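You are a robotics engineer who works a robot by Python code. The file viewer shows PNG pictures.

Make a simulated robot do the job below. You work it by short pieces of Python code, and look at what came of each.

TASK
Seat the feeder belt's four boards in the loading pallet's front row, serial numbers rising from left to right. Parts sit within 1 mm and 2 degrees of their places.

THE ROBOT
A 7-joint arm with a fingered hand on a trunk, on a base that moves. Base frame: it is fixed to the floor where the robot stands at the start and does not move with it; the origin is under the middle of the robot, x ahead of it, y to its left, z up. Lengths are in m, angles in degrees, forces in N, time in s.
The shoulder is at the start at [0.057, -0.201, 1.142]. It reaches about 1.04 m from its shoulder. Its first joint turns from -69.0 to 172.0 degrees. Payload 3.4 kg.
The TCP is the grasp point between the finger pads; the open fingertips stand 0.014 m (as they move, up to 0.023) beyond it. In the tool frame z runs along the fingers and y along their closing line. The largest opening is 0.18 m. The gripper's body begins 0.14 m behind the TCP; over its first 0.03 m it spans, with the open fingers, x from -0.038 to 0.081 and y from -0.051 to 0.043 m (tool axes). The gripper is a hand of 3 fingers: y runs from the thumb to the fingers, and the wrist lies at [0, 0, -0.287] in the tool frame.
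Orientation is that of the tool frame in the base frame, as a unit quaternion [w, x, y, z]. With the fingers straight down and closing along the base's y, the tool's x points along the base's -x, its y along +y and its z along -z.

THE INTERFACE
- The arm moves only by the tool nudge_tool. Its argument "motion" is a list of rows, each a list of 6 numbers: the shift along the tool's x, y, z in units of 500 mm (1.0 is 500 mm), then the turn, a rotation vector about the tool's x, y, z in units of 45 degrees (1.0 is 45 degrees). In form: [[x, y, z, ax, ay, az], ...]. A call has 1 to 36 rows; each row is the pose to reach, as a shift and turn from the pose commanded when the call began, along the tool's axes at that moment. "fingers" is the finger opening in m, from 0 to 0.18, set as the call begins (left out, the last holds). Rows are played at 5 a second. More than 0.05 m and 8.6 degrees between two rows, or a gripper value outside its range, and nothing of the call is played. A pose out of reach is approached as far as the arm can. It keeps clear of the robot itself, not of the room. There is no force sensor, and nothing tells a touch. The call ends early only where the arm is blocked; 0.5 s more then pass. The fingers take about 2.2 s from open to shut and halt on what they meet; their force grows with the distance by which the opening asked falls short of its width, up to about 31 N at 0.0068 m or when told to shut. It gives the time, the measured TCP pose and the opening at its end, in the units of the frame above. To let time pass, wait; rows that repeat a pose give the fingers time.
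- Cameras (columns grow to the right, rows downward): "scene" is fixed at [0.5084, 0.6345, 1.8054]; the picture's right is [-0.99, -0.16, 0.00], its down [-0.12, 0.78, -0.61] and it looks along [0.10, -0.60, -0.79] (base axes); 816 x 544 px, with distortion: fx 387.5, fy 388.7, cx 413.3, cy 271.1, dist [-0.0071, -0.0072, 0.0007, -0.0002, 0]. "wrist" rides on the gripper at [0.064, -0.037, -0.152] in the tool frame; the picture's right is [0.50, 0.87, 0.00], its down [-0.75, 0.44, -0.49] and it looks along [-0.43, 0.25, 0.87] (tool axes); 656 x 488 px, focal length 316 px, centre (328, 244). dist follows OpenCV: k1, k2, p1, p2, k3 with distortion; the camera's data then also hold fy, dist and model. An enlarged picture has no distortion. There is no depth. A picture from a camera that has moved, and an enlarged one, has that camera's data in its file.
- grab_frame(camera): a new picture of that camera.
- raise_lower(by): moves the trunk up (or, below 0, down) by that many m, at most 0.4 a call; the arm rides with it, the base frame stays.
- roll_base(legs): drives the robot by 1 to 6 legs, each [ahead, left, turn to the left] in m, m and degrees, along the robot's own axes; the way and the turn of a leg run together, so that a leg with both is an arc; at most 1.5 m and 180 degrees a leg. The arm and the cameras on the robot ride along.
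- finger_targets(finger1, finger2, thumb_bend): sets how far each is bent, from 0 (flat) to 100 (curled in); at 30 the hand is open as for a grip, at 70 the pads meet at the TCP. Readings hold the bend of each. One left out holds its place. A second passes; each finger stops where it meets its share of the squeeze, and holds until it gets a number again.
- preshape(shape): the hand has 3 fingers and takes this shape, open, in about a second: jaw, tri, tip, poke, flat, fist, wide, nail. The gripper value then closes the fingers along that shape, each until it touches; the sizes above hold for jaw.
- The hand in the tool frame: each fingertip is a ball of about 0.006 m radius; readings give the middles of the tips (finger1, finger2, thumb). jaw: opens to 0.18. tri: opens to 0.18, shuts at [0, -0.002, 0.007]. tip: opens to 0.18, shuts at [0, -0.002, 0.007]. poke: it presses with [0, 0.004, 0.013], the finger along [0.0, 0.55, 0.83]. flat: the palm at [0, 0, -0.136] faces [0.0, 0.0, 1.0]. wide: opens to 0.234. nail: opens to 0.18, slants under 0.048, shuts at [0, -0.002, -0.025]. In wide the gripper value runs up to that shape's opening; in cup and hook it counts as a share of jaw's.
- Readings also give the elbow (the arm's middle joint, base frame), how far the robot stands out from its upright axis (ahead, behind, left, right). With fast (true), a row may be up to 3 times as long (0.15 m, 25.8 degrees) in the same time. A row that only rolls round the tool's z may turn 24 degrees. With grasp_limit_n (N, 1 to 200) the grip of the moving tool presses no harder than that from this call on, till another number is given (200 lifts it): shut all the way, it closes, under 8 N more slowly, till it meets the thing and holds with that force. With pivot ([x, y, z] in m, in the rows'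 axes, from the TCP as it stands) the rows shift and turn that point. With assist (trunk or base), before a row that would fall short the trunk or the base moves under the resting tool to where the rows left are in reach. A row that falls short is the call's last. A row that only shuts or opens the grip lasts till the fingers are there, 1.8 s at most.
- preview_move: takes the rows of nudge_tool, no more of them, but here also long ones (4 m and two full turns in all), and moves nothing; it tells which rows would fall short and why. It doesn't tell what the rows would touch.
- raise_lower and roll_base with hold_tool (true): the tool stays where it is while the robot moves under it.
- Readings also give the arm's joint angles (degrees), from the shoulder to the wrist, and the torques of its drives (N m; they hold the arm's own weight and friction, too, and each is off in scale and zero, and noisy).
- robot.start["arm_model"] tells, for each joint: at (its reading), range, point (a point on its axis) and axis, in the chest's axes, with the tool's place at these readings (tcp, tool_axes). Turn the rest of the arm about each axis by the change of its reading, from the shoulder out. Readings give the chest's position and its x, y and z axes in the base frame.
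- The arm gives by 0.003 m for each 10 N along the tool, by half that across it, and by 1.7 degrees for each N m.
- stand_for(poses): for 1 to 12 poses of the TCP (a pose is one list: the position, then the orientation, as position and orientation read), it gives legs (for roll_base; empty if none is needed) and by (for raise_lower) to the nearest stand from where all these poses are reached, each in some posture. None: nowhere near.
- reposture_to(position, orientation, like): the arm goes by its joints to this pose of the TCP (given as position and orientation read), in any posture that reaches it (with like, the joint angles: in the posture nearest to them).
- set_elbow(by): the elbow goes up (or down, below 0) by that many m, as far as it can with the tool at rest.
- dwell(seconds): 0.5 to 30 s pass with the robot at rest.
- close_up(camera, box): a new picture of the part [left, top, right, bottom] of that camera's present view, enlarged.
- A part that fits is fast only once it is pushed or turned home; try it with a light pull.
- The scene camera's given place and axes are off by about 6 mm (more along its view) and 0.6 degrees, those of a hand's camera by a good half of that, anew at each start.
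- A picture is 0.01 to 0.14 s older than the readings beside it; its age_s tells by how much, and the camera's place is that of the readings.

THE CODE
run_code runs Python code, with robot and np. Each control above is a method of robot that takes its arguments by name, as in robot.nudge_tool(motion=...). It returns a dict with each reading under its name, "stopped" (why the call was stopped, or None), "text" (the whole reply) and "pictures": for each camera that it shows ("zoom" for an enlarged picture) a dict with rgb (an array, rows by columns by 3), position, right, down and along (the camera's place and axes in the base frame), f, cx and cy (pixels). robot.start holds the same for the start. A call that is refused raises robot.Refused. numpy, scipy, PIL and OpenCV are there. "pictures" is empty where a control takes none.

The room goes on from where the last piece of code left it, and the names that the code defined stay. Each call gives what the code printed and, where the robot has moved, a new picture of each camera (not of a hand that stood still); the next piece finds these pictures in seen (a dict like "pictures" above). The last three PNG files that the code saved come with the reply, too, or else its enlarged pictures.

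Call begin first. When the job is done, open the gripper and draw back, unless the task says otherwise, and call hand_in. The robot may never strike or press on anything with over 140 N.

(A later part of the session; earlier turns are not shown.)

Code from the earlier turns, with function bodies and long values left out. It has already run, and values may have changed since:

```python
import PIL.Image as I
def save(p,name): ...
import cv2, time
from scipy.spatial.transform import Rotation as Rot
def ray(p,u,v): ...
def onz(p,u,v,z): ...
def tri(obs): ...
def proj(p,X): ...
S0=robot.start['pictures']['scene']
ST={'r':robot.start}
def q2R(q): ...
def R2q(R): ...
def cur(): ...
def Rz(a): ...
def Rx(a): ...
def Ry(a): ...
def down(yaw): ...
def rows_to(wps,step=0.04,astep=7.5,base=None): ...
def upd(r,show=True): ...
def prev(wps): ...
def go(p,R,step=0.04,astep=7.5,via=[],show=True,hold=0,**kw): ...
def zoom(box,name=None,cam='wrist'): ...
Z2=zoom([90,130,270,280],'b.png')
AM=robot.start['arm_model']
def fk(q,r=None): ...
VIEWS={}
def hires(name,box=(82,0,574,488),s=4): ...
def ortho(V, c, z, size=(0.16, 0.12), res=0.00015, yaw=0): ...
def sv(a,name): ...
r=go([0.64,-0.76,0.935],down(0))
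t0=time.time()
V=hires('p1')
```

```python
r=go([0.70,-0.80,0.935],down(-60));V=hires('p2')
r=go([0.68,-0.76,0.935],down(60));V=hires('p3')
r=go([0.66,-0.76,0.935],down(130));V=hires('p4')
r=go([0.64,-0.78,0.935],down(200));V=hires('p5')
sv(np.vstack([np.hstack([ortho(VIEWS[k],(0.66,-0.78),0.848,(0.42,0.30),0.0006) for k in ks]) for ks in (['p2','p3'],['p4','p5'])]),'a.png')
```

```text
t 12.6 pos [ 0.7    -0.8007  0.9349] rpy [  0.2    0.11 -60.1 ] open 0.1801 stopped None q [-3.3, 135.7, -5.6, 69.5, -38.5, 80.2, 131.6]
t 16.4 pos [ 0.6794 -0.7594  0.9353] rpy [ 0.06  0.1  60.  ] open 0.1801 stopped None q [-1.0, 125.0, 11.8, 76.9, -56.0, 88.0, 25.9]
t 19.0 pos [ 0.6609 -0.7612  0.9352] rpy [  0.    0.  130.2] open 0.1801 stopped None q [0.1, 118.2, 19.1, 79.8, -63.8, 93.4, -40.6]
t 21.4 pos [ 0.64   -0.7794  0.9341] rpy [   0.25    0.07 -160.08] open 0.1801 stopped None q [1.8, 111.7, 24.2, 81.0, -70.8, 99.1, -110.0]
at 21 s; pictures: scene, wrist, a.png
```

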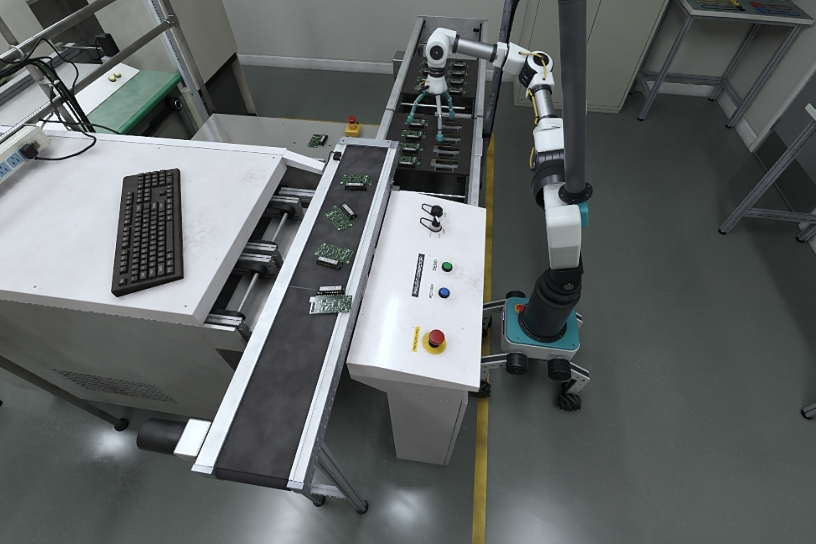

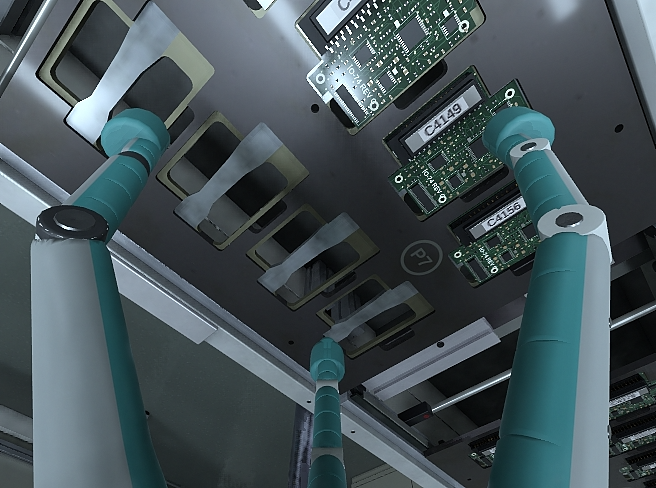

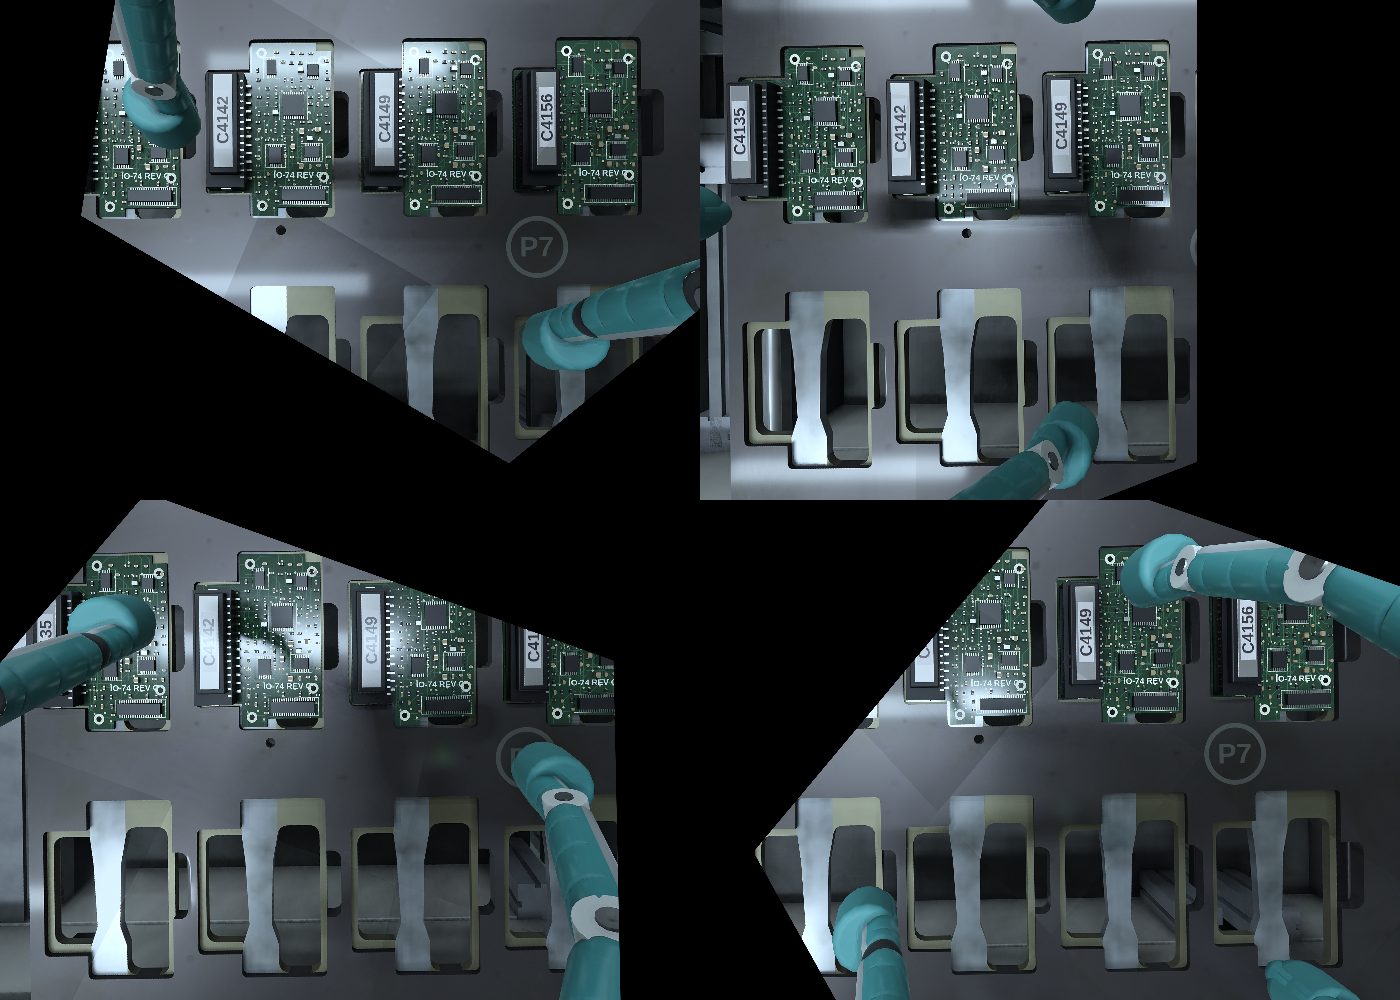

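```python
def patch(V,X0,ex,ey,half,res):
    n=int(half/res); u,v=np.meshgrid(np.arange(-n,n+1),np.arange(-n,n+1))
    L=np.array(X0)+u[...,None]*res*np.array(ex)+v[...,None]*res*np.array(ey)
    uv=proj(V,L).astype(np.float32)
    return cv2.remap(V['rgb'],uv[...,0],uv[...,1],cv2.INTER_LINEAR),n
def ringT(res,ri=0.0016,ro=0.0031,rm=0.0038):
    n=int(rm/res)+1;u,v=np.meshgrid(np.arange(-n,n+1),np.arange(-n,n+1));rr=np.hypot(u,v)*res
    T=np.clip((rr-ri)/res+.5,0,1)*np.clip((ro-rr)/res+.5,0,1)
    return T.astype(np.float32),(rr<=rm).astype(np.float32),n
def findring(V,X0,half=0.012,res=0.0001,ex=(0,-1,0),ey=(-1,0,0)):
    P,n=patch(V,X0,ex,ey,half,res)
    g=P.min(2).astype(np.float32)
    T,M,m=ringT(res)
    c=cv2.matchTemplate(g,T,cv2.TM_CCOEFF_NORMED,mask=M); c[~np.isfinite(c)]=0; c[c>1.01]=0
    j,i=np.unravel_index(np.argmax(c),c.shape); sc=c[j,i];di=dj=0
    if 0<i<c.shape[1]-1 and 0<j<c.shape[0]-1:
        di=0.5*(c[j,i-1]-c[j,i+1])/(c[j,i-1]-2*c[j,i]+c[j,i+1]-1e-9);dj=0.5*(c[j-1,i]-c[j+1,i])/(c[j-1,i]-2*c[j,i]+c[j+1,i]-1e-9)
    X=np.array(X0)+(i+di+m-n)*res*np.array(ex)+(j+dj+m-n)*res*np.array(ey)
    Q=P[j:j+2*m+1,i:i+2*m+1]
    return proj(V,X),float(sc),X,Q
ring0={'A':(0.7794,-0.8184),'B':(0.774,-0.8538),'C':(0.7038,-0.8556),'D':(0.6876,-0.819)}
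OBS=[];tiles=[]
for k,V in VIEWS.items():
    row=[]
    for b in range(4):
        for n,(x,y) in ring0.items():
            X0=np.array([x-0.002,y+0.004+(2-b)*0.092,0.848])
            uv,sc,X,Q=findring(V,X0,half=0.014)
            row.append(Q if sc>0.65 else Q//4)
            if sc>0.65: OBS.append((k,b,n,uv,sc,X))
    tiles.append(np.hstack(row))
sv(np.vstack(tiles),'a.png')
for o in OBS: print(o[0],o[1],o[2],round(o[4],2),o[5][:2],end=' | ')
```

```text
p1 0 A 0.92 [ 0.7797 -0.6295] | p1 0 B 0.77 [ 0.7752 -0.6665] | p1 0 C 0.76 [ 0.7053 -0.6673] | p1 0 D 0.94 [ 0.6879 -0.6306] | p1 1 A 0.92 [ 0.7809 -0.721 ] | p1 1 B 0.74 [ 0.7763 -0.758 ] | p1 1 C 0.75 [ 0.7064 -0.7588] | p1 1 D 0.92 [ 0.689 -0.722] | p1 2 A 0.92 [ 0.782  -0.8126] | p1 2 B 0.74 [ 0.7775 -0.8496] | p1 2 C 0.84 [ 0.7075 -0.8504] | p1 2 D 0.94 [ 0.6901 -0.8137] | p2 0 C 0.87 [ 0.7034 -0.6725] | p2 0 D 0.94 [ 0.6862 -0.6357] | p2 1 A 0.87 [ 0.7783 -0.7266] | p2 1 C 0.88 [ 0.704  -0.7639] | p2 1 D 0.94 [ 0.6868 -0.7271] | p2 2 A 0.85 [ 0.779 -0.818] | p2 2 B 0.79 [ 0.7743 -0.8549] | p2 2 C 0.89 [ 0.7046 -0.8555] | p2 2 D 0.94 [ 0.6874 -0.8187] | p2 3 A 0.92 [ 0.7797 -0.9096] | p2 3 B 0.82 [ 0.775  -0.9466] | p2 3 C 0.89 [ 0.7052 -0.9472] | p2 3 D 0.95 [ 0.688  -0.9103] | p3 0 A 0.92 [ 0.7747 -0.6265] | p3 0 B 0.83 [ 0.7704 -0.6632] | p3 0 C 0.88 [ 0.701  -0.6645] | p3 0 D 0.95 [ 0.6836 -0.6282] | p3 1 A 0.93 [ 0.7763 -0.7173] | p3 1 B 0.8 [ 0.772  -0.7541] | p3 1 C 0.86 [ 0.7026 -0.7553] | p3 1 D 0.94 [ 0.6851 -0.7189] | p3 2 A 0.93 [ 0.7779 -0.8083] | p3 2 B 0.74 [ 0.7736 -0.8451] | p3 2 C 0.88 [ 0.7041 -0.8463] | p3 2 D 0.95 [ 0.6866 -0.8099] | p4 0 A 0.92 [ 0.7708 -0.6278] | p4 0 B 0.81 [ 0.7662 -0.665 ] | p4 0 C 0.89 [ 0.6962 -0.6659] | p4 0 D 0.94 [ 0.6788 -0.6291] | p4 1 A 0.91 [ 0.7719 -0.7198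] | p4 1 B 0.78 [ 0.7673 -0.7569] | p4 1 C 0.88 [ 0.6973 -0.7577] | p4 1 D 0.94 [ 0.6799 -0.7209] | p4 2 C 0.88 [ 0.6985 -0.8494] | p4 2 D 0.95 [ 0.681  -0.8126] | p4 3 D 0.94 [ 0.6822 -0.9042] | p5 1 B 0.77 [ 0.769  -0.7612] | p5 1 C 0.86 [ 0.6991 -0.7623] | p5 1 D 0.93 [ 0.6815 -0.7256] | p5 2 A 0.91 [ 0.7748 -0.8158] | p5 2 C 0.88 [ 0.7005 -0.8538] | p5 2 D 0.94 [ 0.683  -0.8172] | p5 3 C 0.89 [ 0.702  -0.9451] | p5 3 D 0.94 [ 0.6845 -0.9086] |
at 21 s; pictures: a.png
```

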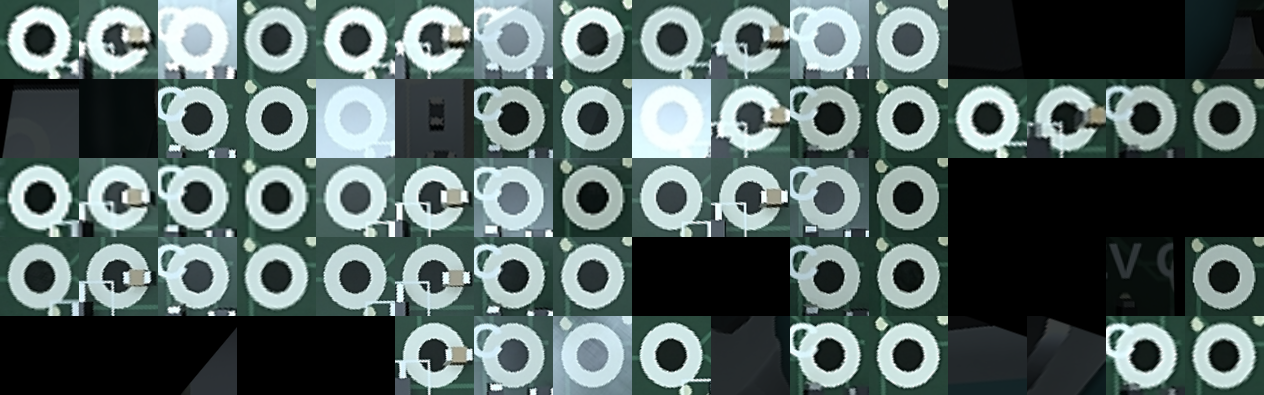

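```python
def det_back(k,half=0.014):
    V=VIEWS[k];n_=0
    for b in range(4):
        for n,(x,y) in ring0.items():
            X0=np.array([x-0.002,y+0.004+(2-b)*0.092,0.848])
            uv,sc,X,Q=findring(V,X0,half=half)
            if sc>0.68: OBS.append((k,b,n,uv,sc,X));n_+=1
    print(k,n_)
r=go([0.66,-0.72,0.98],Rx(-18)@down(130));V=hires('p6');det_back('p6')
r=go([0.68,-0.78,0.98],Ry(-20)@down(60));V=hires('p7');det_back('p7')
r=go([0.70,-0.80,0.98],Rx(18)@down(10));V=hires('p8');det_back('p8')
r=go([0.72,-0.76,0.97],Ry(14)@down(-20));V=hires('p9');det_back('p9')
r=go([0.60,-0.80,0.98],Ry(-15)@down(0));V=hires('p10');det_back('p10')
```

```text
t 24.0 pos [ 0.6599 -0.7204  0.9806] rpy [ 11.65  13.78 131.19] open 0.1801 stopped None q [1.6, 130.0, 21.7, 89.4, -69.9, 94.6, -27.5]
p6 12
t 26.7 pos [ 0.6786 -0.7793  0.9792] rpy [-17.19  -9.96  61.56] open 0.1801 stopped None q [21.3, 109.2, 11.6, 87.4, -71.4, 85.2, 31.2]
p7 10
t 29.4 pos [ 0.7017 -0.8001  0.9814] rpy [17.4  -3.33  9.6 ] open 0.1801 stopped None q [-13.3, 125.8, 13.3, 49.3, -36.7, 100.6, 56.4]
p8 11
t 31.4 pos [ 0.7189 -0.7591  0.9699] rpy [ -4.9   13.37 -20.54] open 0.1801 stopped None q [-19.9, 142.4, 7.5, 49.7, -38.5, 102.2, 91.0]
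p9 13
t 33.8 pos [ 0.5997 -0.8018  0.9785] rpy [  0.13 -14.93  -0.13] open 0.1801 stopped None q [42.5, 117.4, -15.0, 92.2, -63.3, 85.0, 85.0]
p10 15
at 34 s; pictures: scene, wrist, 166_zoom.png, 167_zoom.png, 168_zoom.png
```

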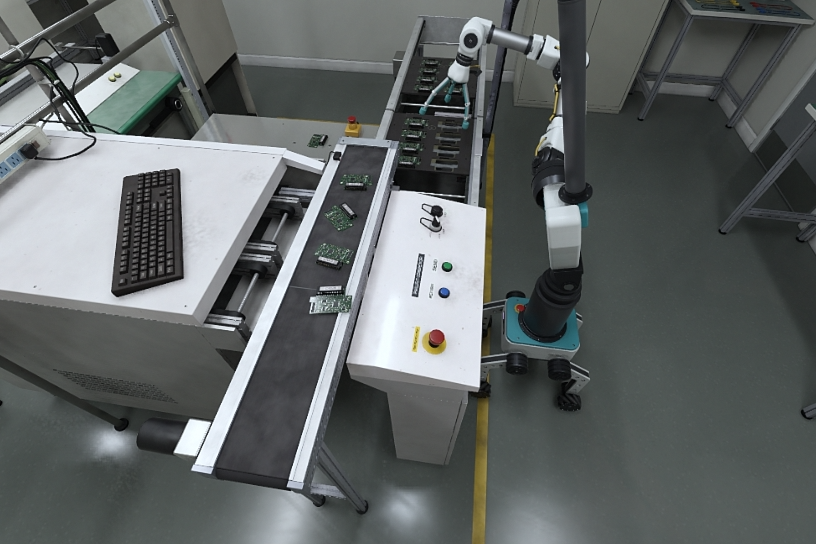

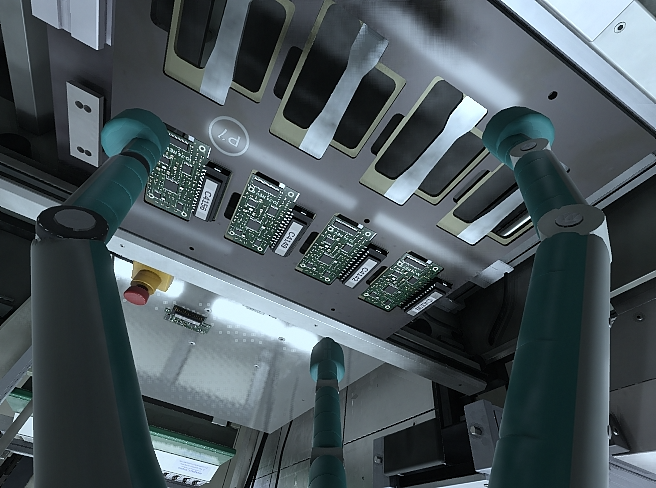

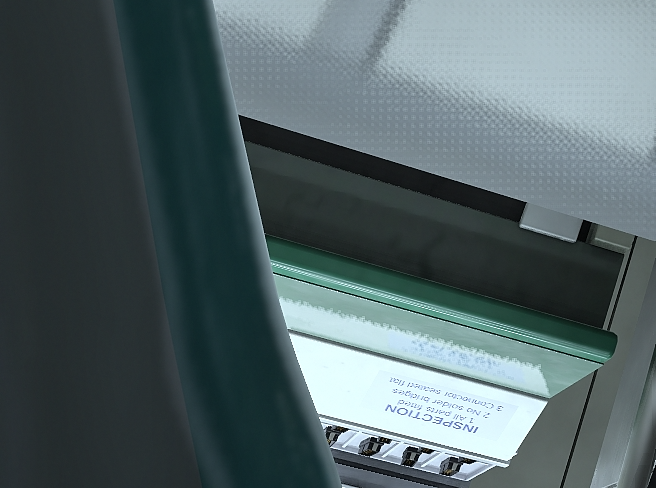

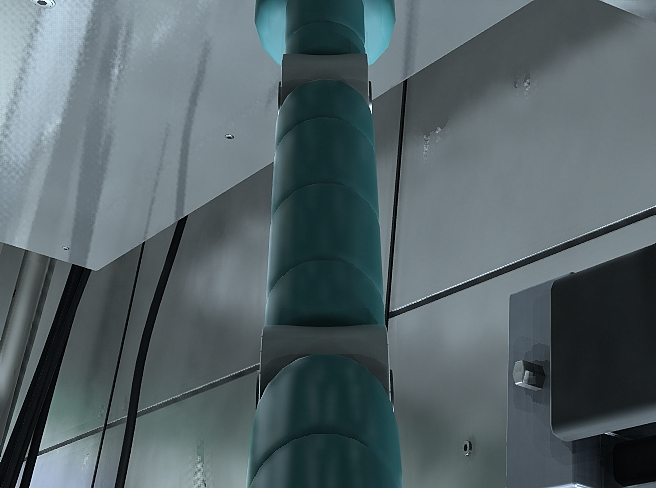

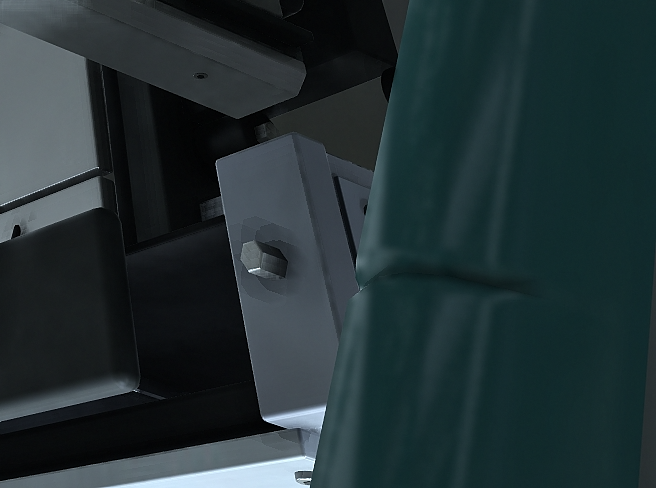

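```python
from scipy.optimize import least_squares
def camR(V): return np.stack([V['right'],V['down'],V['along']],1)
def corr(V,c,d=np.zeros(6),fs=1):
    R=camR(V); U,_,Vt=np.linalg.svd(R);R=U@Vt
    p=V['position']+R@c[:3]; R=R@Rot.from_rotvec(c[3:6]).as_matrix()
    tp=np.array(V['r']['position']) if 'r' in V else p
    D=Rot.from_rotvec(d[3:]).as_matrix()
    p=tp+D@(p-tp)+d[:3];R=D@R
    W=dict(V);W.update(position=p,right=R[:,0],down=R[:,1],along=R[:,2],f=V['f']*fs);return W
keys=list(VIEWS);pn=sorted({(o[1],o[2]) for o in OBS})
def BA(sp=0.0004,sa=0.1,fitf=True):
    X0=np.array([np.mean([o[5] for o in OBS if (o[1],o[2])==p],0) for p in pn])
    def res(x):
        c=x[:6];fs=1+x[6];D=x[7:7+6*len(keys)].reshape(-1,6);X=x[7+6*len(keys):].reshape(-1,3)
        Vs={k:corr(VIEWS[k],c,D[i],fs) for i,k in enumerate(keys)}
        e=np.concatenate([(proj(Vs[o[0]],X[pn.index((o[1],o[2]))])-o[3])/0.4 for o in OBS])
        return np.concatenate([e,(D[:,:3]/sp).ravel(),(D[:,3:]/np.radians(sa)).ravel(),c[:3]/0.004,c[3:]/np.radians(0.4),[x[6]/(0.01 if fitf else 1e-6)]])
    x0=np.concatenate([np.zeros(7+6*len(keys)),X0.ravel()])
    s=least_squares(res,x0,loss='soft_l1',x_scale=1e-3)
    x=s.x;cov=np.linalg.inv(s.jac.T@s.jac)
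    print('cal mm',x[:3]*1e3,'deg',np.degrees(x[3:6]),'fs',x[6],'sd',np.sqrt(np.diag(cov))[:7]*1e3)
    print('rms px',np.sqrt(np.mean((s.fun[:2*len(OBS)]*.4)**2)))
    return x
x=BA()
D=x[7:7+6*len(keys)].reshape(-1,6);X=x[7+6*len(keys):].reshape(-1,3)
print(np.hstack([D[:,:3]*1e3,np.degrees(D[:,3:])]))
for p,xx in zip(pn,X):print(p,xx)
for k in keys:
    V=VIEWS[k];R=q2R(V['r']['orientation']);print(k,R.T@(V['position']-V['r']['position']),R.T@V['along'],R.T@V['right'])
sv(np.zeros((8,8,3),np.uint8),'a.png')
```

```text
cal mm [ 0.6376 -4.3534 -2.1991] deg [-0.1228  0.0881  0.1431] fs 0.00018923169124295937 sd [0.3495 0.6115 1.5543 0.9268 1.6022 2.5906 1.2956]
rms px 0.05170429737451024
[[-0.1449  0.1259 -0.2496 -0.0427  0.0594 -0.0639]
 [ 0.7481  0.4648 -0.0234  0.0577 -0.0159  0.1942]
 [-0.1862 -0.6665  1.3983  0.0336 -0.031  -0.3929]
 [ 0.1341  0.3172 -0.3319 -0.0038  0.0131 -0.1211]
 [-1.4431 -0.263  -0.3145  0.0227  0.0716 -0.3595]
 [ 0.6653  0.0922  0.3295 -0.0224 -0.0557  0.1383]
 [-0.8038  0.057   0.1792 -0.1013  0.1254  0.4721]
 [-0.0302  0.0202 -0.8387  0.0277 -0.0061  0.0088]
 [-0.1156 -0.2121  0.0393 -0.0094 -0.044  -0.009 ]
 [ 0.923  -0.0904  0.3356 -0.0069 -0.1412  0.0599]]
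(0, 'A') [ 0.7748 -0.6316  0.8487]
(0, 'B') [ 0.7701 -0.6684  0.8487]
(0, 'C') [ 0.7006 -0.669   0.8487]
(0, 'D') [ 0.6833 -0.6323  0.8486]
(1, 'A') [ 0.7756 -0.7228  0.8487]
(1, 'B') [ 0.7709 -0.7596  0.8486]
(1, 'C') [ 0.7013 -0.7602  0.8486]
(1, 'D') [ 0.6841 -0.7236  0.8486]
(2, 'A') [ 0.7763 -0.814   0.8486]
(2, 'B') [ 0.7717 -0.8508  0.8486]
(2, 'C') [ 0.7021 -0.8515  0.8486]
(2, 'D') [ 0.6849 -0.8148  0.8486]
(3, 'A') [ 0.7771 -0.9053  0.8486]
(3, 'B') [ 0.7724 -0.9421  0.8487]
(3, 'C') [ 0.7028 -0.9427  0.8486]
(3, 'D') [ 0.6856 -0.9061  0.8485]
p1 [ 0.062  -0.0382 -0.1518] [-0.4279  0.2466  0.8696] [0.5001 0.866  0.0005]
p2 [ 0.064  -0.0372 -0.1516] [-0.428   0.246   0.8697] [0.5004 0.8658 0.0015]
p3 [ 0.0633 -0.0391 -0.1505] [-0.4259  0.2465  0.8705] [ 0.5001  0.866  -0.0006]
p4 [ 0.0648 -0.0376 -0.1523] [-0.4257  0.2454  0.871 ] [0.5015 0.8652 0.0014]
p5 [ 0.0661 -0.0365 -0.1524] [-0.4243  0.2473  0.871 ] [ 0.5012  0.8654 -0.0017]
p6 [ 0.0634 -0.037  -0.1517] [-0.4262  0.2476  0.8701] [ 0.5011  0.8655 -0.0007]
p7 [ 0.0634 -0.0384 -0.1511] [-0.4284  0.2446  0.8698] [0.498  0.8671 0.0014]
p8 [ 0.0626 -0.0374 -0.1521] [-0.4253  0.2459  0.871 ] [ 0.5003  0.8657 -0.0001]
p9 [ 0.0627 -0.0371 -0.1516] [-0.4264  0.2465  0.8703] [0.5009 0.8655 0.0003]
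p10 [ 0.0632 -0.0361 -0.1514] [-0.4249  0.2464  0.871 ] [ 0.4996  0.8663 -0.0012]
at 34 s; pictures: a.png
```

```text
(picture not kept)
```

```python
VC={k:corr(VIEWS[k],x[:6],D[i],1+x[6]) for i,k in enumerate(keys)}
def fitmount(src):
    def res(y):
        e=[]
        G=Rot.from_rotvec(y[9:12]).as_matrix();c0=np.array([0.73,-0.79,0.8486])
        for k in keys:
            V=VC[k]
            if src=='tcp': p=np.array(V['r']['position']);R=q2R(V['r']['orientation'])
            elif src=='fk': P_,R=fk(V['r']['joint angles'],V['r']);p=P_[-1]
            else:
                R=camR(VIEWS[k])@Rc0.T;p=VIEWS[k]['position']-R@pc0
            Rc=G@camR(V);pc=c0+G@(V['position']-c0)*(1+y[12])+y[6:9]
            Rt=Rc@(Rc0@Rot.from_rotvec(y[3:6]).as_matrix()).T;pt=pc-Rt@(pc0+y[:3])
            e+=list((pt-p)*1e3)+list(np.degrees(Rot.from_matrix(Rt@R.T).as_rotvec())*4)
        return np.array(e)
    s=least_squares(res,np.zeros(13),x_scale=1e-3)
    E=s.fun.reshape(-1,6)/[1,1,1,4,4,4]
    print(src,s.x[:3]*1e3,np.degrees(s.x[3:6]),s.x[6:9]*1e3,np.degrees(s.x[9:12]),s.x[12]);print(E.round(2));print('sd',E.std(0))
    return s.x
al=np.mean([q2R(VIEWS[k]['r']['orientation']).T@camR(VIEWS[k]) for k in keys],0);U,_,Vt=np.linalg.svd(al);Rc0=U@Vt
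pc0=np.array([0.064,-0.037,-0.152]);print(Rc0)
ys={s_:fitmount(s_) for s_ in ['tcp','cam','fk']}
for k in keys: print(k,VIEWS[k]['r']['robot x, y, heading'],VIEWS[k]['r']['chest position'])
```

```text
[[ 0.5003 -0.7536 -0.4263]
 [ 0.8658  0.4355  0.2462]
 [ 0.0001 -0.4923  0.8704]]
tcp [ 4.9405 -2.503  -2.1828] [-0.1381  0.0599  0.2134] [-0.5483 -0.0742  0.0748] [ 0.0124  0.0212 -0.0668] 0.009909453462321591
[[ 0.4  -0.43 -0.28 -0.02 -0.01 -0.07]
 [-0.13  0.35 -0.31 -0.04 -0.01  0.21]
 [ 0.55 -1.05 -0.06  0.02  0.02 -0.4 ]
 [ 0.11 -0.02 -0.08  0.06 -0.07 -0.04]
 [ 0.13 -0.1  -0.01  0.05 -0.03 -0.29]
 [-1.01  0.29  0.62 -0.04  0.03  0.18]
 [ 0.19 -0.02  0.45 -0.01  0.06  0.35]
 [ 0.07  0.04 -0.32 -0.01  0.05  0.03]
 [-0.1  -0.13 -0.23  0.01 -0.02  0.04]
 [-0.21  1.08  0.2   0.01 -0.01  0.03]]
sd [0.4019 0.5181 0.3104 0.0327 0.0378 0.2129]
cam [ 4.7173 -2.0283 -0.7941] [-0.141   0.0624  0.1903] [ 0.2895 -0.0676  0.0088] [ 0.0068 -0.0054 -0.0453] 0.0037887173248054933
[[-0.34  0.26 -0.39 -0.05  0.07 -0.06]
 [ 0.86  0.52 -0.16  0.07 -0.01  0.2 ]
 [-0.18 -0.72  1.26  0.02 -0.04 -0.38]
 [ 0.25  0.26 -0.46 -0.   -0.01 -0.11]
 [-1.33 -0.24 -0.48  0.04  0.06 -0.35]
 [ 0.82  0.05  0.43 -0.02 -0.06  0.15]
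 [-0.65 -0.04  0.19 -0.13  0.12  0.47]
 [-0.02  0.08 -0.78  0.02 -0.02  0.02]
 [-0.1  -0.08  0.08  0.01 -0.03 -0.  ]
 [ 0.68 -0.08  0.32 -0.02 -0.13  0.06]]
sd [0.6547 0.3173 0.5605 0.0527 0.0674 0.2402]
fk [ 4.1543 -1.709   1.8348] [-0.1598  0.0607  0.1706] [-2.8888  5.4369  5.1864] [-0.2824 -0.09    0.0611] -0.0052507978182759416
[[ 0.67 -0.19 -0.13 -0.1  -0.01 -0.08]
 [-0.52  0.85 -1.3   0.08  0.02  0.15]
 [ 0.13  0.13 -0.4  -0.01  0.03 -0.27]
 [-0.17 -0.07 -0.11 -0.01  0.   -0.05]
 [-0.02  0.15 -0.94  0.04  0.03 -0.39]
 [-0.16 -0.25 -0.31 -0.02 -0.01  0.16]
 [-0.58 -0.18  0.58 -0.02  0.08  0.47]
 [ 0.3  -0.74  1.42 -0.01 -0.06  0.01]
 [-0.27 -0.26  1.14 -0.03  0.04  0.04]
 [ 0.62  0.56  0.06  0.05 -0.03  0.01]]
sd [0.4082 0.4262 0.8068 0.047  0.0381 0.225 ]
p1 [0.1023, -0.2492, -0.0] [0.2004, -0.2607, 1.0247]
p2 [0.1023, -0.2493, -0.0] [0.2004, -0.2606, 1.0251]
p3 [0.1023, -0.2493, -0.0] [0.2006, -0.2607, 1.0247]
p4 [0.1022, -0.2493, -0.0] [0.2006, -0.2608, 1.0246]
p5 [0.1022, -0.2493, -0.0] [0.2005, -0.261, 1.0246]
p6 [0.1023, -0.2493, -0.0] [0.2009, -0.2598, 1.0224]
p7 [0.1022, -0.2494, -0.0] [0.1997, -0.2604, 1.0233]
p8 [0.1023, -0.2493, -0.0] [0.2005, -0.2601, 1.0233]
p9 [0.1023, -0.2494, -0.0] [0.2024, -0.2591, 1.021]
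p10 [0.1022, -0.2494, -0.0] [0.1999, -0.2609, 1.0227]
at 34 s; pictures: none, as the robot has not moved
```

```python
PC=pc0+np.array([4.85,-2.3,-1.5])*1e-3
RC=Rc0@Rot.from_rotvec(np.radians([-0.14,0.06,0.2])).as_matrix()
def toolpose(V):
    p1=np.array(V['r']['position']);R1=q2R(V['r']['orientation'])
    R2=camR(V)@Rc0.T;U,_,Vt=np.linalg.svd(R2);R2=U@Vt;p2=V['position']-R2@pc0
    U,_,Vt=np.linalg.svd(0.65*R1+0.35*R2)
    return 0.65*p1+0.35*p2,U@Vt
def setcam(V,p,R):
    W=dict(V);W.update(position=p,right=R[:,0],down=R[:,1],along=R[:,2]);return W
def cal(V):
    p,R=toolpose(V);return setcam(V,p+R@PC,R@RC)
def tcam(V): return setcam(V,PC,RC)   # camera in the tool frame
c0=X.mean(0);SC=1.006
RINGS={p:c0+(xx-c0)*SC for p,xx in zip(pn,X)}
zb=np.mean([v[2] for v in RINGS.values()])
for p in RINGS: RINGS[p][2]=zb
def pnp(V,pts,uvs,sp=0.002,sa=0.5):
    p0=V['position'];R0=camR(V)
    def mk(y): return setcam(V,p0+y[:3],Rot.from_rotvec(y[3:]).as_matrix()@R0)
    def res(y): return np.concatenate([((proj(mk(y),pts)-uvs)/0.2).ravel(),y[:3]/sp,y[3:]/np.radians(sa)])
    s=least_squares(res,np.zeros(6),loss='soft_l1',x_scale=1e-3)
    return mk(s.x),s.x,np.sqrt(np.mean((s.fun[:-6]*0.2)**2))
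VP={}
for k in keys:
    ob=[o for o in OBS if o[0]==k]
    VP[k],y,e=pnp(cal(VIEWS[k]),np.array([RINGS[(o[1],o[2])] for o in ob]),np.array([o[3] for o in ob]))
    print(k,(y[:3]*1e3).round(2),np.degrees(y[3:]).round(2),round(e,3))
ax=RINGS[(0,'D')]-RINGS[(3,'D')];PYAW=np.degrees(np.arctan2(-ax[0],ax[1]));print('pallet yaw',PYAW,'zb',zb,np.linalg.norm(ax)/3)
# height of the pallet top from the P7 mark
def ncc(a,b):
    a=a-a.mean();b=b-b.mean();return (a*b).sum()/np.sqrt((a*a).sum()*(b*b).sum())
def hp(a):
    g=a.astype(np.float32).mean(2);return cv2.GaussianBlur(g,(0,0),1)-cv2.GaussianBlur(g,(0,0),6)
for z in np.arange(0.847,0.8535,0.0005):
    o=[hp(ortho(VP[k],(0.659,-0.889),z,(0.04,0.04),0.0002)) for k in ['p2','p5','p10']]
    print(round(z,4),round(ncc(o[0],o[1]),3),round(ncc(o[1],o[2]),3),end=' | ')
print(proj(tcam(VIEWS['p1']),np.array([-0.0835,0.0483,0.0074])))
sv(VIEWS['p1']['rgb'][1300:1560,860:1110],'a.png')
```

```text
p1 [ 0.73  0.1  -0.5 ] [-0.08  0.04 -0.02] 0.045
p2 [ 0.53  0.11 -0.55] [-0.02  0.02  0.27] 0.068
p3 [ 0.13 -0.79  0.1 ] [-0.01  0.   -0.34] 0.038
p4 [ 0.31  0.12 -0.48] [ 0.   -0.03 -0.01] 0.032
p5 [ 0.39 -0.65 -0.36] [ 0.05  0.05 -0.26] 0.053
p6 [0.06 0.54 0.1 ] [-0.05  0.07  0.22] 0.036
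p7 [1.34 0.22 0.5 ] [-0.14  0.15  0.44] 0.042
p8 [ 0.72  0.14 -0.84] [-0.01  0.04  0.09] 0.055
p9 [-0.15 -0.13 -0.63] [-0.01 -0.09  0.08] 0.04
p10 [ 0.81  0.51 -0.12] [-0.01 -0.03  0.11] 0.044
pallet yaw 0.4759035183219984 zb 0.84862068490935 0.09180580740408362
0.847 0.381 -0.125 | 0.8475 0.478 -0.091 | 0.848 0.587 -0.01 | 0.8485 0.707 0.112 | 0.849 0.824 0.294 | 0.8495 0.921 0.564 | 0.85 0.978 0.84 | 0.8505 0.981 0.843 | 0.851 0.929 0.556 | 0.8515 0.833 0.278 | 0.852 0.715 0.086 | 0.8525 0.593 -0.04 | 0.853 0.48 -0.123 | 0.8535 0.381 -0.13 | [ 982.0945 1384.4288]
at 34 s; pictures: a.png
```

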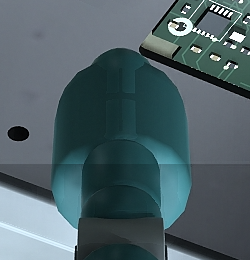

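```python
ZT=0.85025
RP=Rz(PYAW)
OP=np.mean([RINGS[(b,'D')] for b in range(4)],0)  # pallet frame origin: mean of D rings
def P2W(x,y,z=None): 
    w=OP+RP@np.array([x,y,0]); 
    if z is not None: w[2]=z
    return w
def W2P(X): return (np.array(X)-OP)@RP
for b in range(4): print(b,[ (n,(W2P(RINGS[(b,n)])[:2]*1e3).round(2)) for n in 'ABCD'])
PITCH=np.linalg.norm(ax)/3
def ny(b): return (1.5-b)*PITCH
def grid(img,res,c,step=0.01):
    img=img.copy();h,w=img.shape[:2]
    for v in np.arange(np.ceil((c[0]-h/2*res)/step),(c[0]+h/2*res)/step):
        y=int(round(h/2-(v*step-c[0])/res));cv2.line(img,(0,y),(12,y),(255,255,0),1);cv2.putText(img,'%d'%round(v*step*1e3),(14,y+4),0,0.4,(255,255,0),1)
    for u in np.arange(np.ceil((c[1]-w/2*res)/step),(c[1]+w/2*res)/step):
        xx=int(round(w/2-(u*step-c[1])/res));cv2.line(img,(xx,0),(xx,12),(255,255,0),1);cv2.putText(img,'%d'%round(u*step*1e3),(xx-8,24),0,0.4,(255,255,0),1)
    return img
def gam(a,g=0.7): return (255*(a/255.)**g).astype(np.uint8)
ims=[]
for k,b,dx in [('p3',1,0),('p3',1,-0.148)]:
    ims.append(grid(gam(ortho(VP[k],P2W(0.045+dx,ny(b)-0.008),ZT,(0.09,0.12),0.000125,PYAW)),0.000125,(0.045,-0.008)))
sv(np.hstack(ims),'a.png')
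```

```text
0 [('A', array([ 92.01, 137.7 ])), ('B', array([ 87.01, 100.67])), ('C', array([ 17.02, 100.68])), ('D', array([ -0. , 137.7]))]
1 [('A', array([92.  , 45.89])), ('B', array([87.03,  8.88])), ('C', array([17.02,  8.89])), ('D', array([ 0.  , 45.91]))]
2 [('A', array([ 92.  , -45.89])), ('B', array([ 87.03, -82.88])), ('C', array([ 17.01, -82.9 ])), ('D', array([  0. , -45.9]))]
3 [('A', array([  92.03, -137.72])), ('B', array([  86.97, -174.68])), ('C', array([  17.  , -174.69])), ('D', array([  -0.  , -137.71]))]
at 34 s; pictures: a.png
```

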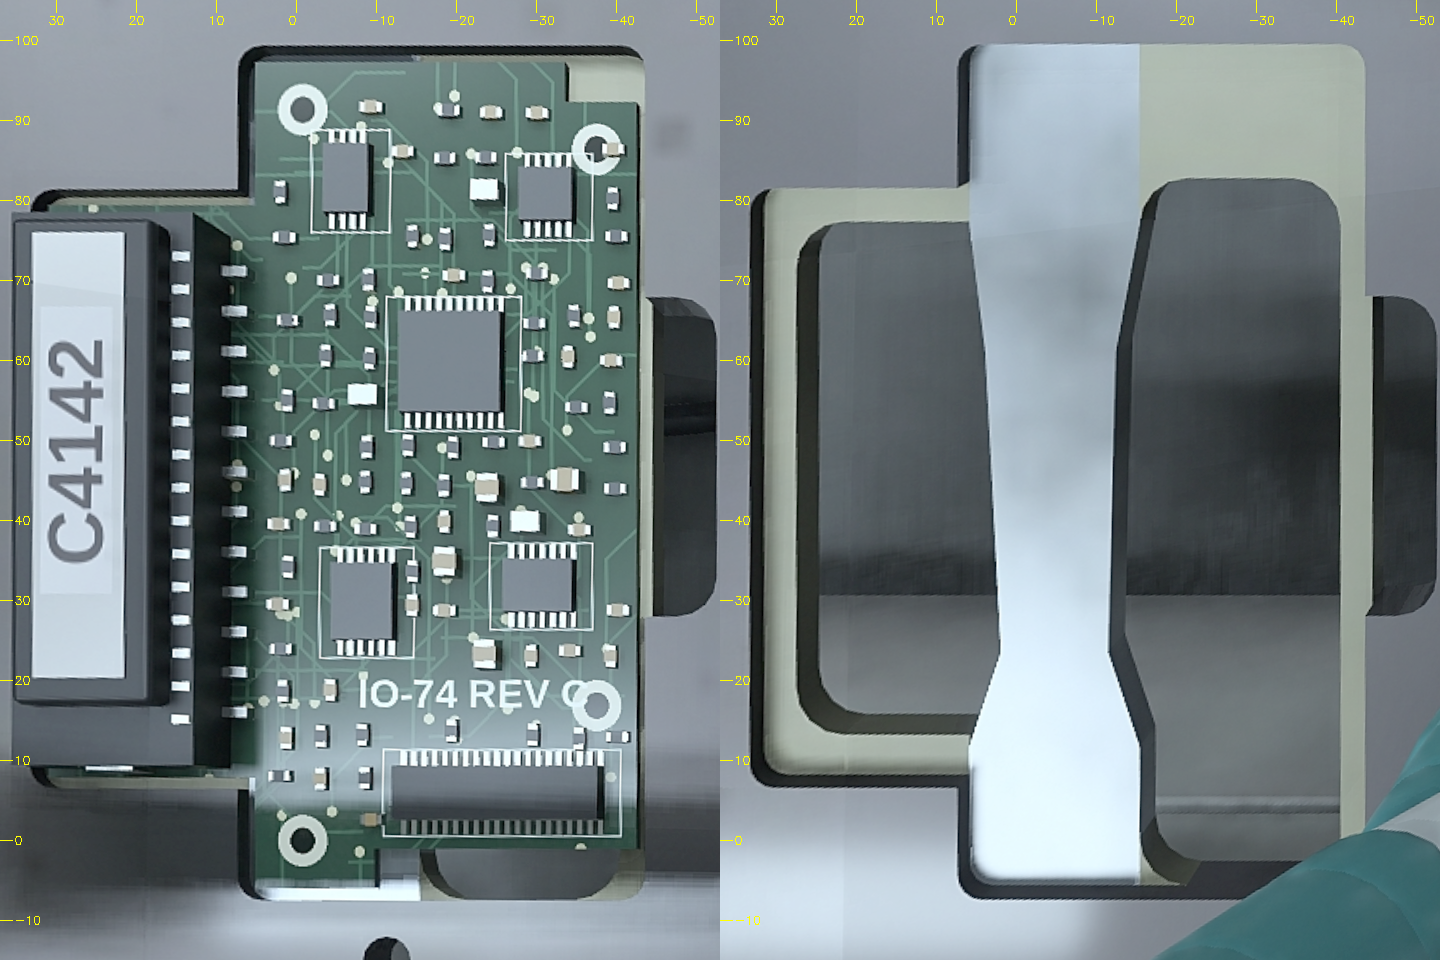

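```python
for z in np.arange(0.857,0.868,0.001):
    o=[hp(ortho(VP[k],P2W(0.046,ny(1)+0.021),z,(0.008,0.04),0.0002,PYAW)) for k in ['p1','p2','p3']]
    print(round(z-zb,4),round(ncc(o[0],o[1]),3),round(ncc(o[1],o[2]),3),end=' | ')
print()
def edge(V,a,b,nrm,z,half=0.0009,res=0.00004):
    # strongest step across the segment a-b (pallet frame); returns offset along nrm
    ts=np.linspace(0,1,40);ss=np.arange(-half,half+1e-9,res)
    L=np.array(a)[None,None]+(np.array(b)-a)[None,None]*ts[:,None,None]+np.array(nrm)[None,None]*ss[None,:,None]
    Wd=OP+np.concatenate([L,0*L[...,:1]],-1)@RP.T;Wd[...,2]=z
    uv=proj(V,Wd).astype(np.float32)
    h,w=V['rgb'].shape[:2]
    if uv.min()<2 or uv[...,0].max()>w-3 or uv[...,1].max()>h-3: return None
    g=cv2.remap(V['rgb'],uv[...,0],uv[...,1],cv2.INTER_LINEAR).astype(float)
    pr=np.median(g,0);d=np.linalg.norm(np.gradient(cv2.GaussianBlur(pr,(1,0),0,sigmaY=1.5) if 0 else pr,axis=0),axis=1)
    d=np.convolve(d,np.hanning(7)/np.hanning(7).sum(),'same');i=np.argmax(d)
    if d[i]<1.0 or i<2 or i>len(d)-3: return None
    return ss[i]+res*0.5*(d[i-1]-d[i+1])/(d[i-1]-2*d[i]+d[i+1])
ED={'xlo':((-7.4,-12),(-7.4,2),(1,0)),'xhi':((99.4,-30),(99.4,-18),(1,0)),'ylo1':((2,-43.5),(24,-43.5),(0,1)),'ylo2':((72,-43.5),(92,-43.5),(0,1)),
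    'yhi':((14,33.3),(74,33.3),(0,1)),'y1':((84,7.3),(95,7.3),(0,1)),'y2':((-4,7.3),(4,7.3),(0,1)),'t1':((6.7,12),(6.7,29),(1,0)),'t2':((81.4,12),(81.4,29),(1,0))}
for row,dx in [('back',0),('front',-0.148)]:
  for b in range(4):
    out=[]
    for n,(a_,b_,nr) in ED.items():
        off=np.array([dx,ny(b)])
        es=[edge(VP[k],np.array(a_)*1e-3+off,np.array(b_)*1e-3+off,nr,ZT) for k in keys];es=[e for e in es if e is not None]
        out.append('%s %.2f(%d)'%(n,np.dot(a_,nr)+np.median(es)*1e3,len(es)) if es else n+' -')
    print(row,b,' '.join(out))
```

```text
0.0084 -0.199 -0.15 | 0.0094 -0.144 -0.12 | 0.0104 0.035 -0.152 | 0.0114 0.307 -0.026 | 0.0124 0.592 0.33 | 0.0134 0.886 0.83 | 0.0144 0.952 0.962 | 0.0154 0.648 0.506 | 0.0164 0.579 0.195 | 0.0174 0.365 -0.053 | 0.0184 0.141 -0.145 | 0.0194 -0.015 -0.321 | 
back 0 xlo -7.19(8) xhi 99.27(8) ylo1 -43.59(8) ylo2 -43.56(8) yhi 33.33(4) y1 7.28(7) y2 7.30(9) t1 6.72(8) t2 81.34(6)
back 1 xlo -7.18(9) xhi 99.30(9) ylo1 -43.43(10) ylo2 -43.02(10) yhi 33.27(8) y1 7.35(9) y2 7.41(10) t1 6.74(10) t2 81.35(9)
back 2 xlo -7.26(10) xhi 99.33(8) ylo1 -43.37(10) ylo2 -43.31(8) yhi 33.43(9) y1 7.10(7) y2 7.37(9) t1 6.76(10) t2 81.39(8)
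back 3 xlo -7.00(6) xhi 99.32(3) ylo1 -43.27(3) ylo2 -43.34(2) yhi 33.30(6) y1 7.40(5) y2 7.17(7) t1 6.98(9) t2 81.41(4)
front 0 xlo -7.41(7) xhi 99.52(9) ylo1 -43.61(6) ylo2 -43.62(9) yhi 33.30(8) y1 7.31(8) y2 7.33(6) t1 6.69(6) t2 81.50(7)
front 1 xlo -7.31(6) xhi 99.54(10) ylo1 -43.52(6) ylo2 -43.51(10) yhi 33.40(9) y1 7.37(9) y2 7.43(8) t1 6.73(7) t2 81.53(9)
front 2 xlo -7.38(5) xhi 99.51(10) ylo1 -43.31(5) ylo2 -43.33(8) yhi 33.53(7) y1 7.53(10) y2 7.61(5) t1 6.74(6) t2 81.52(10)
front 3 xlo -7.08(2) xhi 99.46(7) ylo1 -43.23(2) ylo2 -43.36(3) yhi 33.63(5) y1 7.61(7) y2 7.67(3) t1 6.69(3) t2 81.56(7)
at 34 s; pictures: none, as the robot has not moved
```

```python
ims=[]
for k,h in [('p3',0.014),('p5',0.014),('p5',0.010)]:
    ims.append(grid(gam(ortho(VP[k],P2W(0.045,ny(2)+0.018),zb+h,(0.05,0.09),0.0001,PYAW),0.55),0.0001,(0.045,0.018)))
sv(np.hstack(ims),'a.png')
def crop(V,X,half=200):
    u,v=proj(V,X).astype(int);return V['rgb'][max(0,v-half):v+half,max(0,u-half):u+half]
sv(gam(cv2.resize(crop(VP['p5'],P2W(0.045,ny(3)+0.018,zb),180),None,fx=2.5,fy=2.5,interpolation=cv2.INTER_CUBIC),0.55),'b.png')
Z=zoom([400,125,435,150],None,'scene');sv(gam(Z['rgb'],0.55),'c.png')
```

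```text
at 34 s; pictures: a.png, b.png, c.png
```

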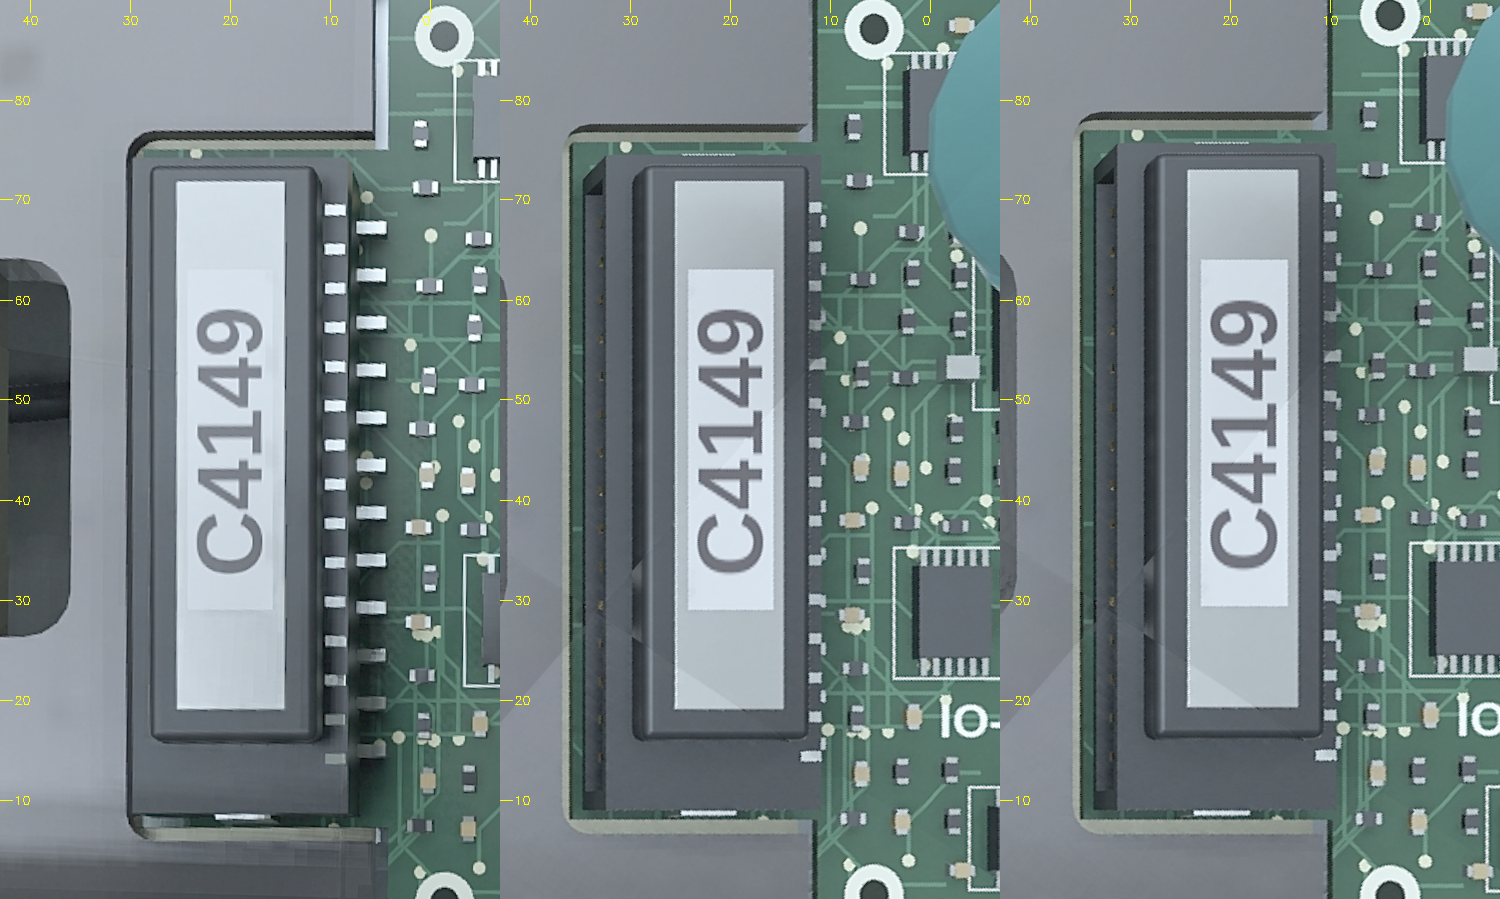

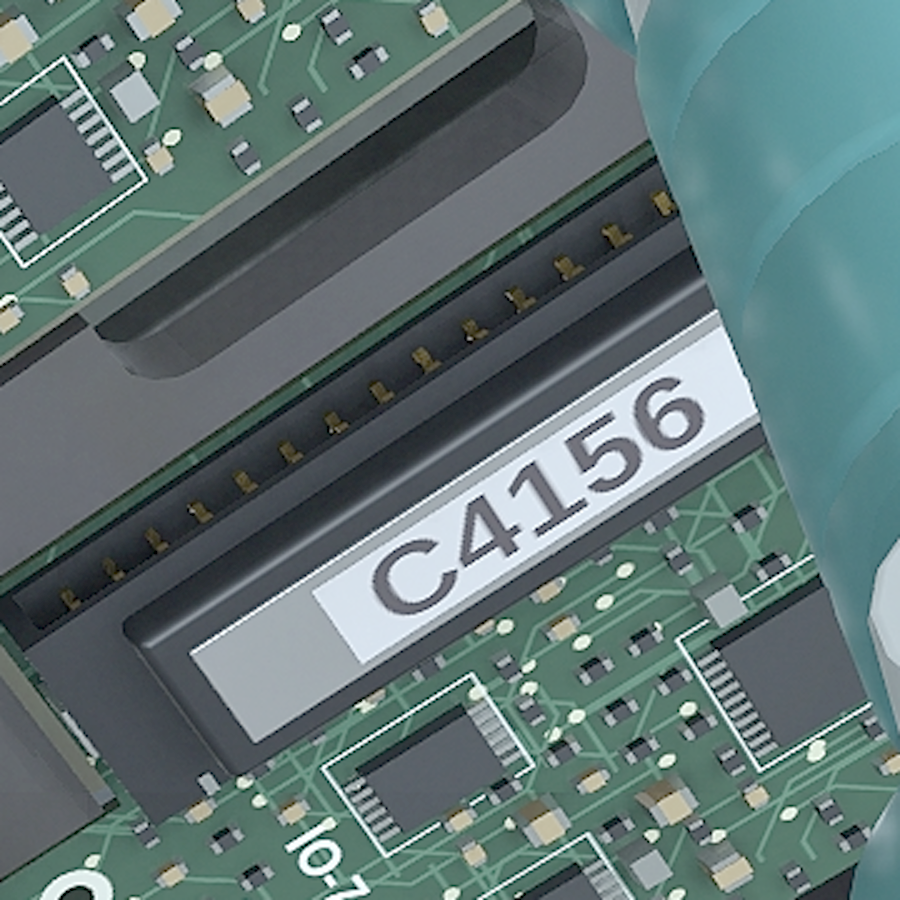

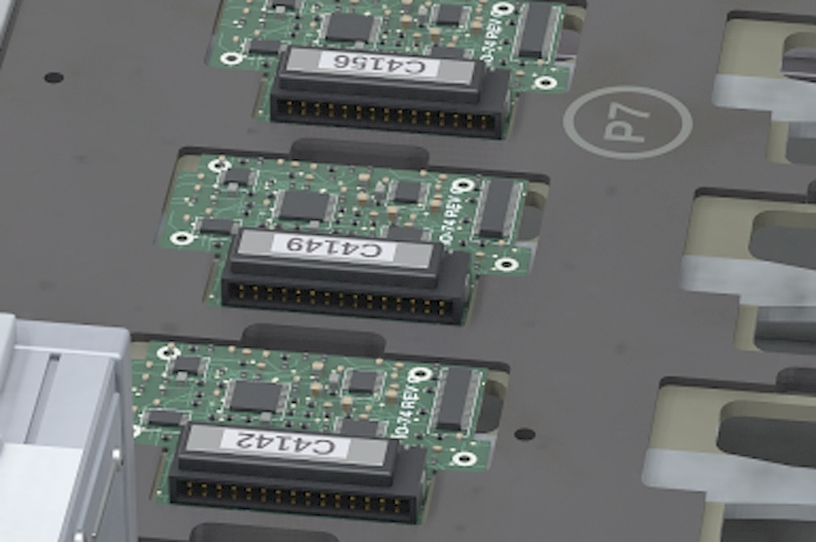

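```python
for z in np.arange(0.008,0.0121,0.0005):
    o=[hp(ortho(VP[k],P2W(0.045,ny(1)+0.0105),zb+z,(0.003,0.06),0.0001,PYAW)) for k in ['p1','p3','p4','p8']]
    print(round(z,4),round(ncc(o[0],o[1]),3),round(ncc(o[1],o[2]),3),round(ncc(o[0],o[3]),3),end=' | ')
print()
r=go([0.60,-0.62,1.05],down(0),fingers=0.035,hold=4)
r=upd(robot.raise_lower(by=0.12))
print(r['text'])
V=hires('h1',box=(164,122,492,366))
sv(gam(V['rgb']),'a.png')
u,v=proj(S0,cur()[0]);Z=zoom([u-30,v-35,u+30,v+15],'b.png','scene')
```

```text
0.008 0.068 0.392 0.194 | 0.0085 0.39 0.635 0.512 | 0.009 0.785 0.847 0.852 | 0.0095 0.943 0.939 0.949 | 0.01 0.558 0.82 0.681 | 0.0105 0.113 0.562 0.272 | 0.011 -0.163 0.311 -0.012 | 0.0115 -0.303 0.129 -0.136 | 0.012 -0.209 0.019 -0.125 | 
t 36.1 pos [ 0.6012 -0.6174  1.0499] rpy [0.11 0.11 0.  ] open 0.0337 stopped None q [16.0, 136.2, 11.1, 93.2, -43.6, 93.2, 100.2]
t 38.3 pos [ 0.6018 -0.6202  1.1695] rpy [ 0.11 -0.23 -0.11] open 0.0345 stopped None q [-1.6, 146.9, 3.1, 86.0, -33.5, 86.0, 90.4]
t: 38.3
position: [0.6018, -0.6202, 1.1695]
orientation: [0.002, 0.001, 1.0, 0.001]
opening: 0.0345
shape: jaw
bend: [62.0, 62.0, 62.0]
fingertips: [[0.0198, 0.0124, 0.0075], [-0.0205, 0.0121, 0.0078], [0.0003, -0.0248, 0.0072]]
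joint angles: [-1.6, 146.9, 3.1, 86.0, -33.5, 86.0, 90.4]
joint torques: [13.69, 13.62, 6.59, -6.58, 0.55, 0.03, 0.15]
elbow: [0.2397, -0.665, 1.4541]
trunk travel left (down, up): [-0.25, 0.293]
robot x, y, heading: [0.1022, -0.2494, -0.0]
stands out: [0.564, 0.274, 0.265, 0.499]
chest position: [0.1445, -0.2597, 1.1443]
chest axes: [[0.9919, -0.0012, -0.1267], [0.0018, 1.0, 0.005], [0.1267, -0.0052, 0.9919]]
at 38 s; pictures: scene, wrist, a.png, b.png
```

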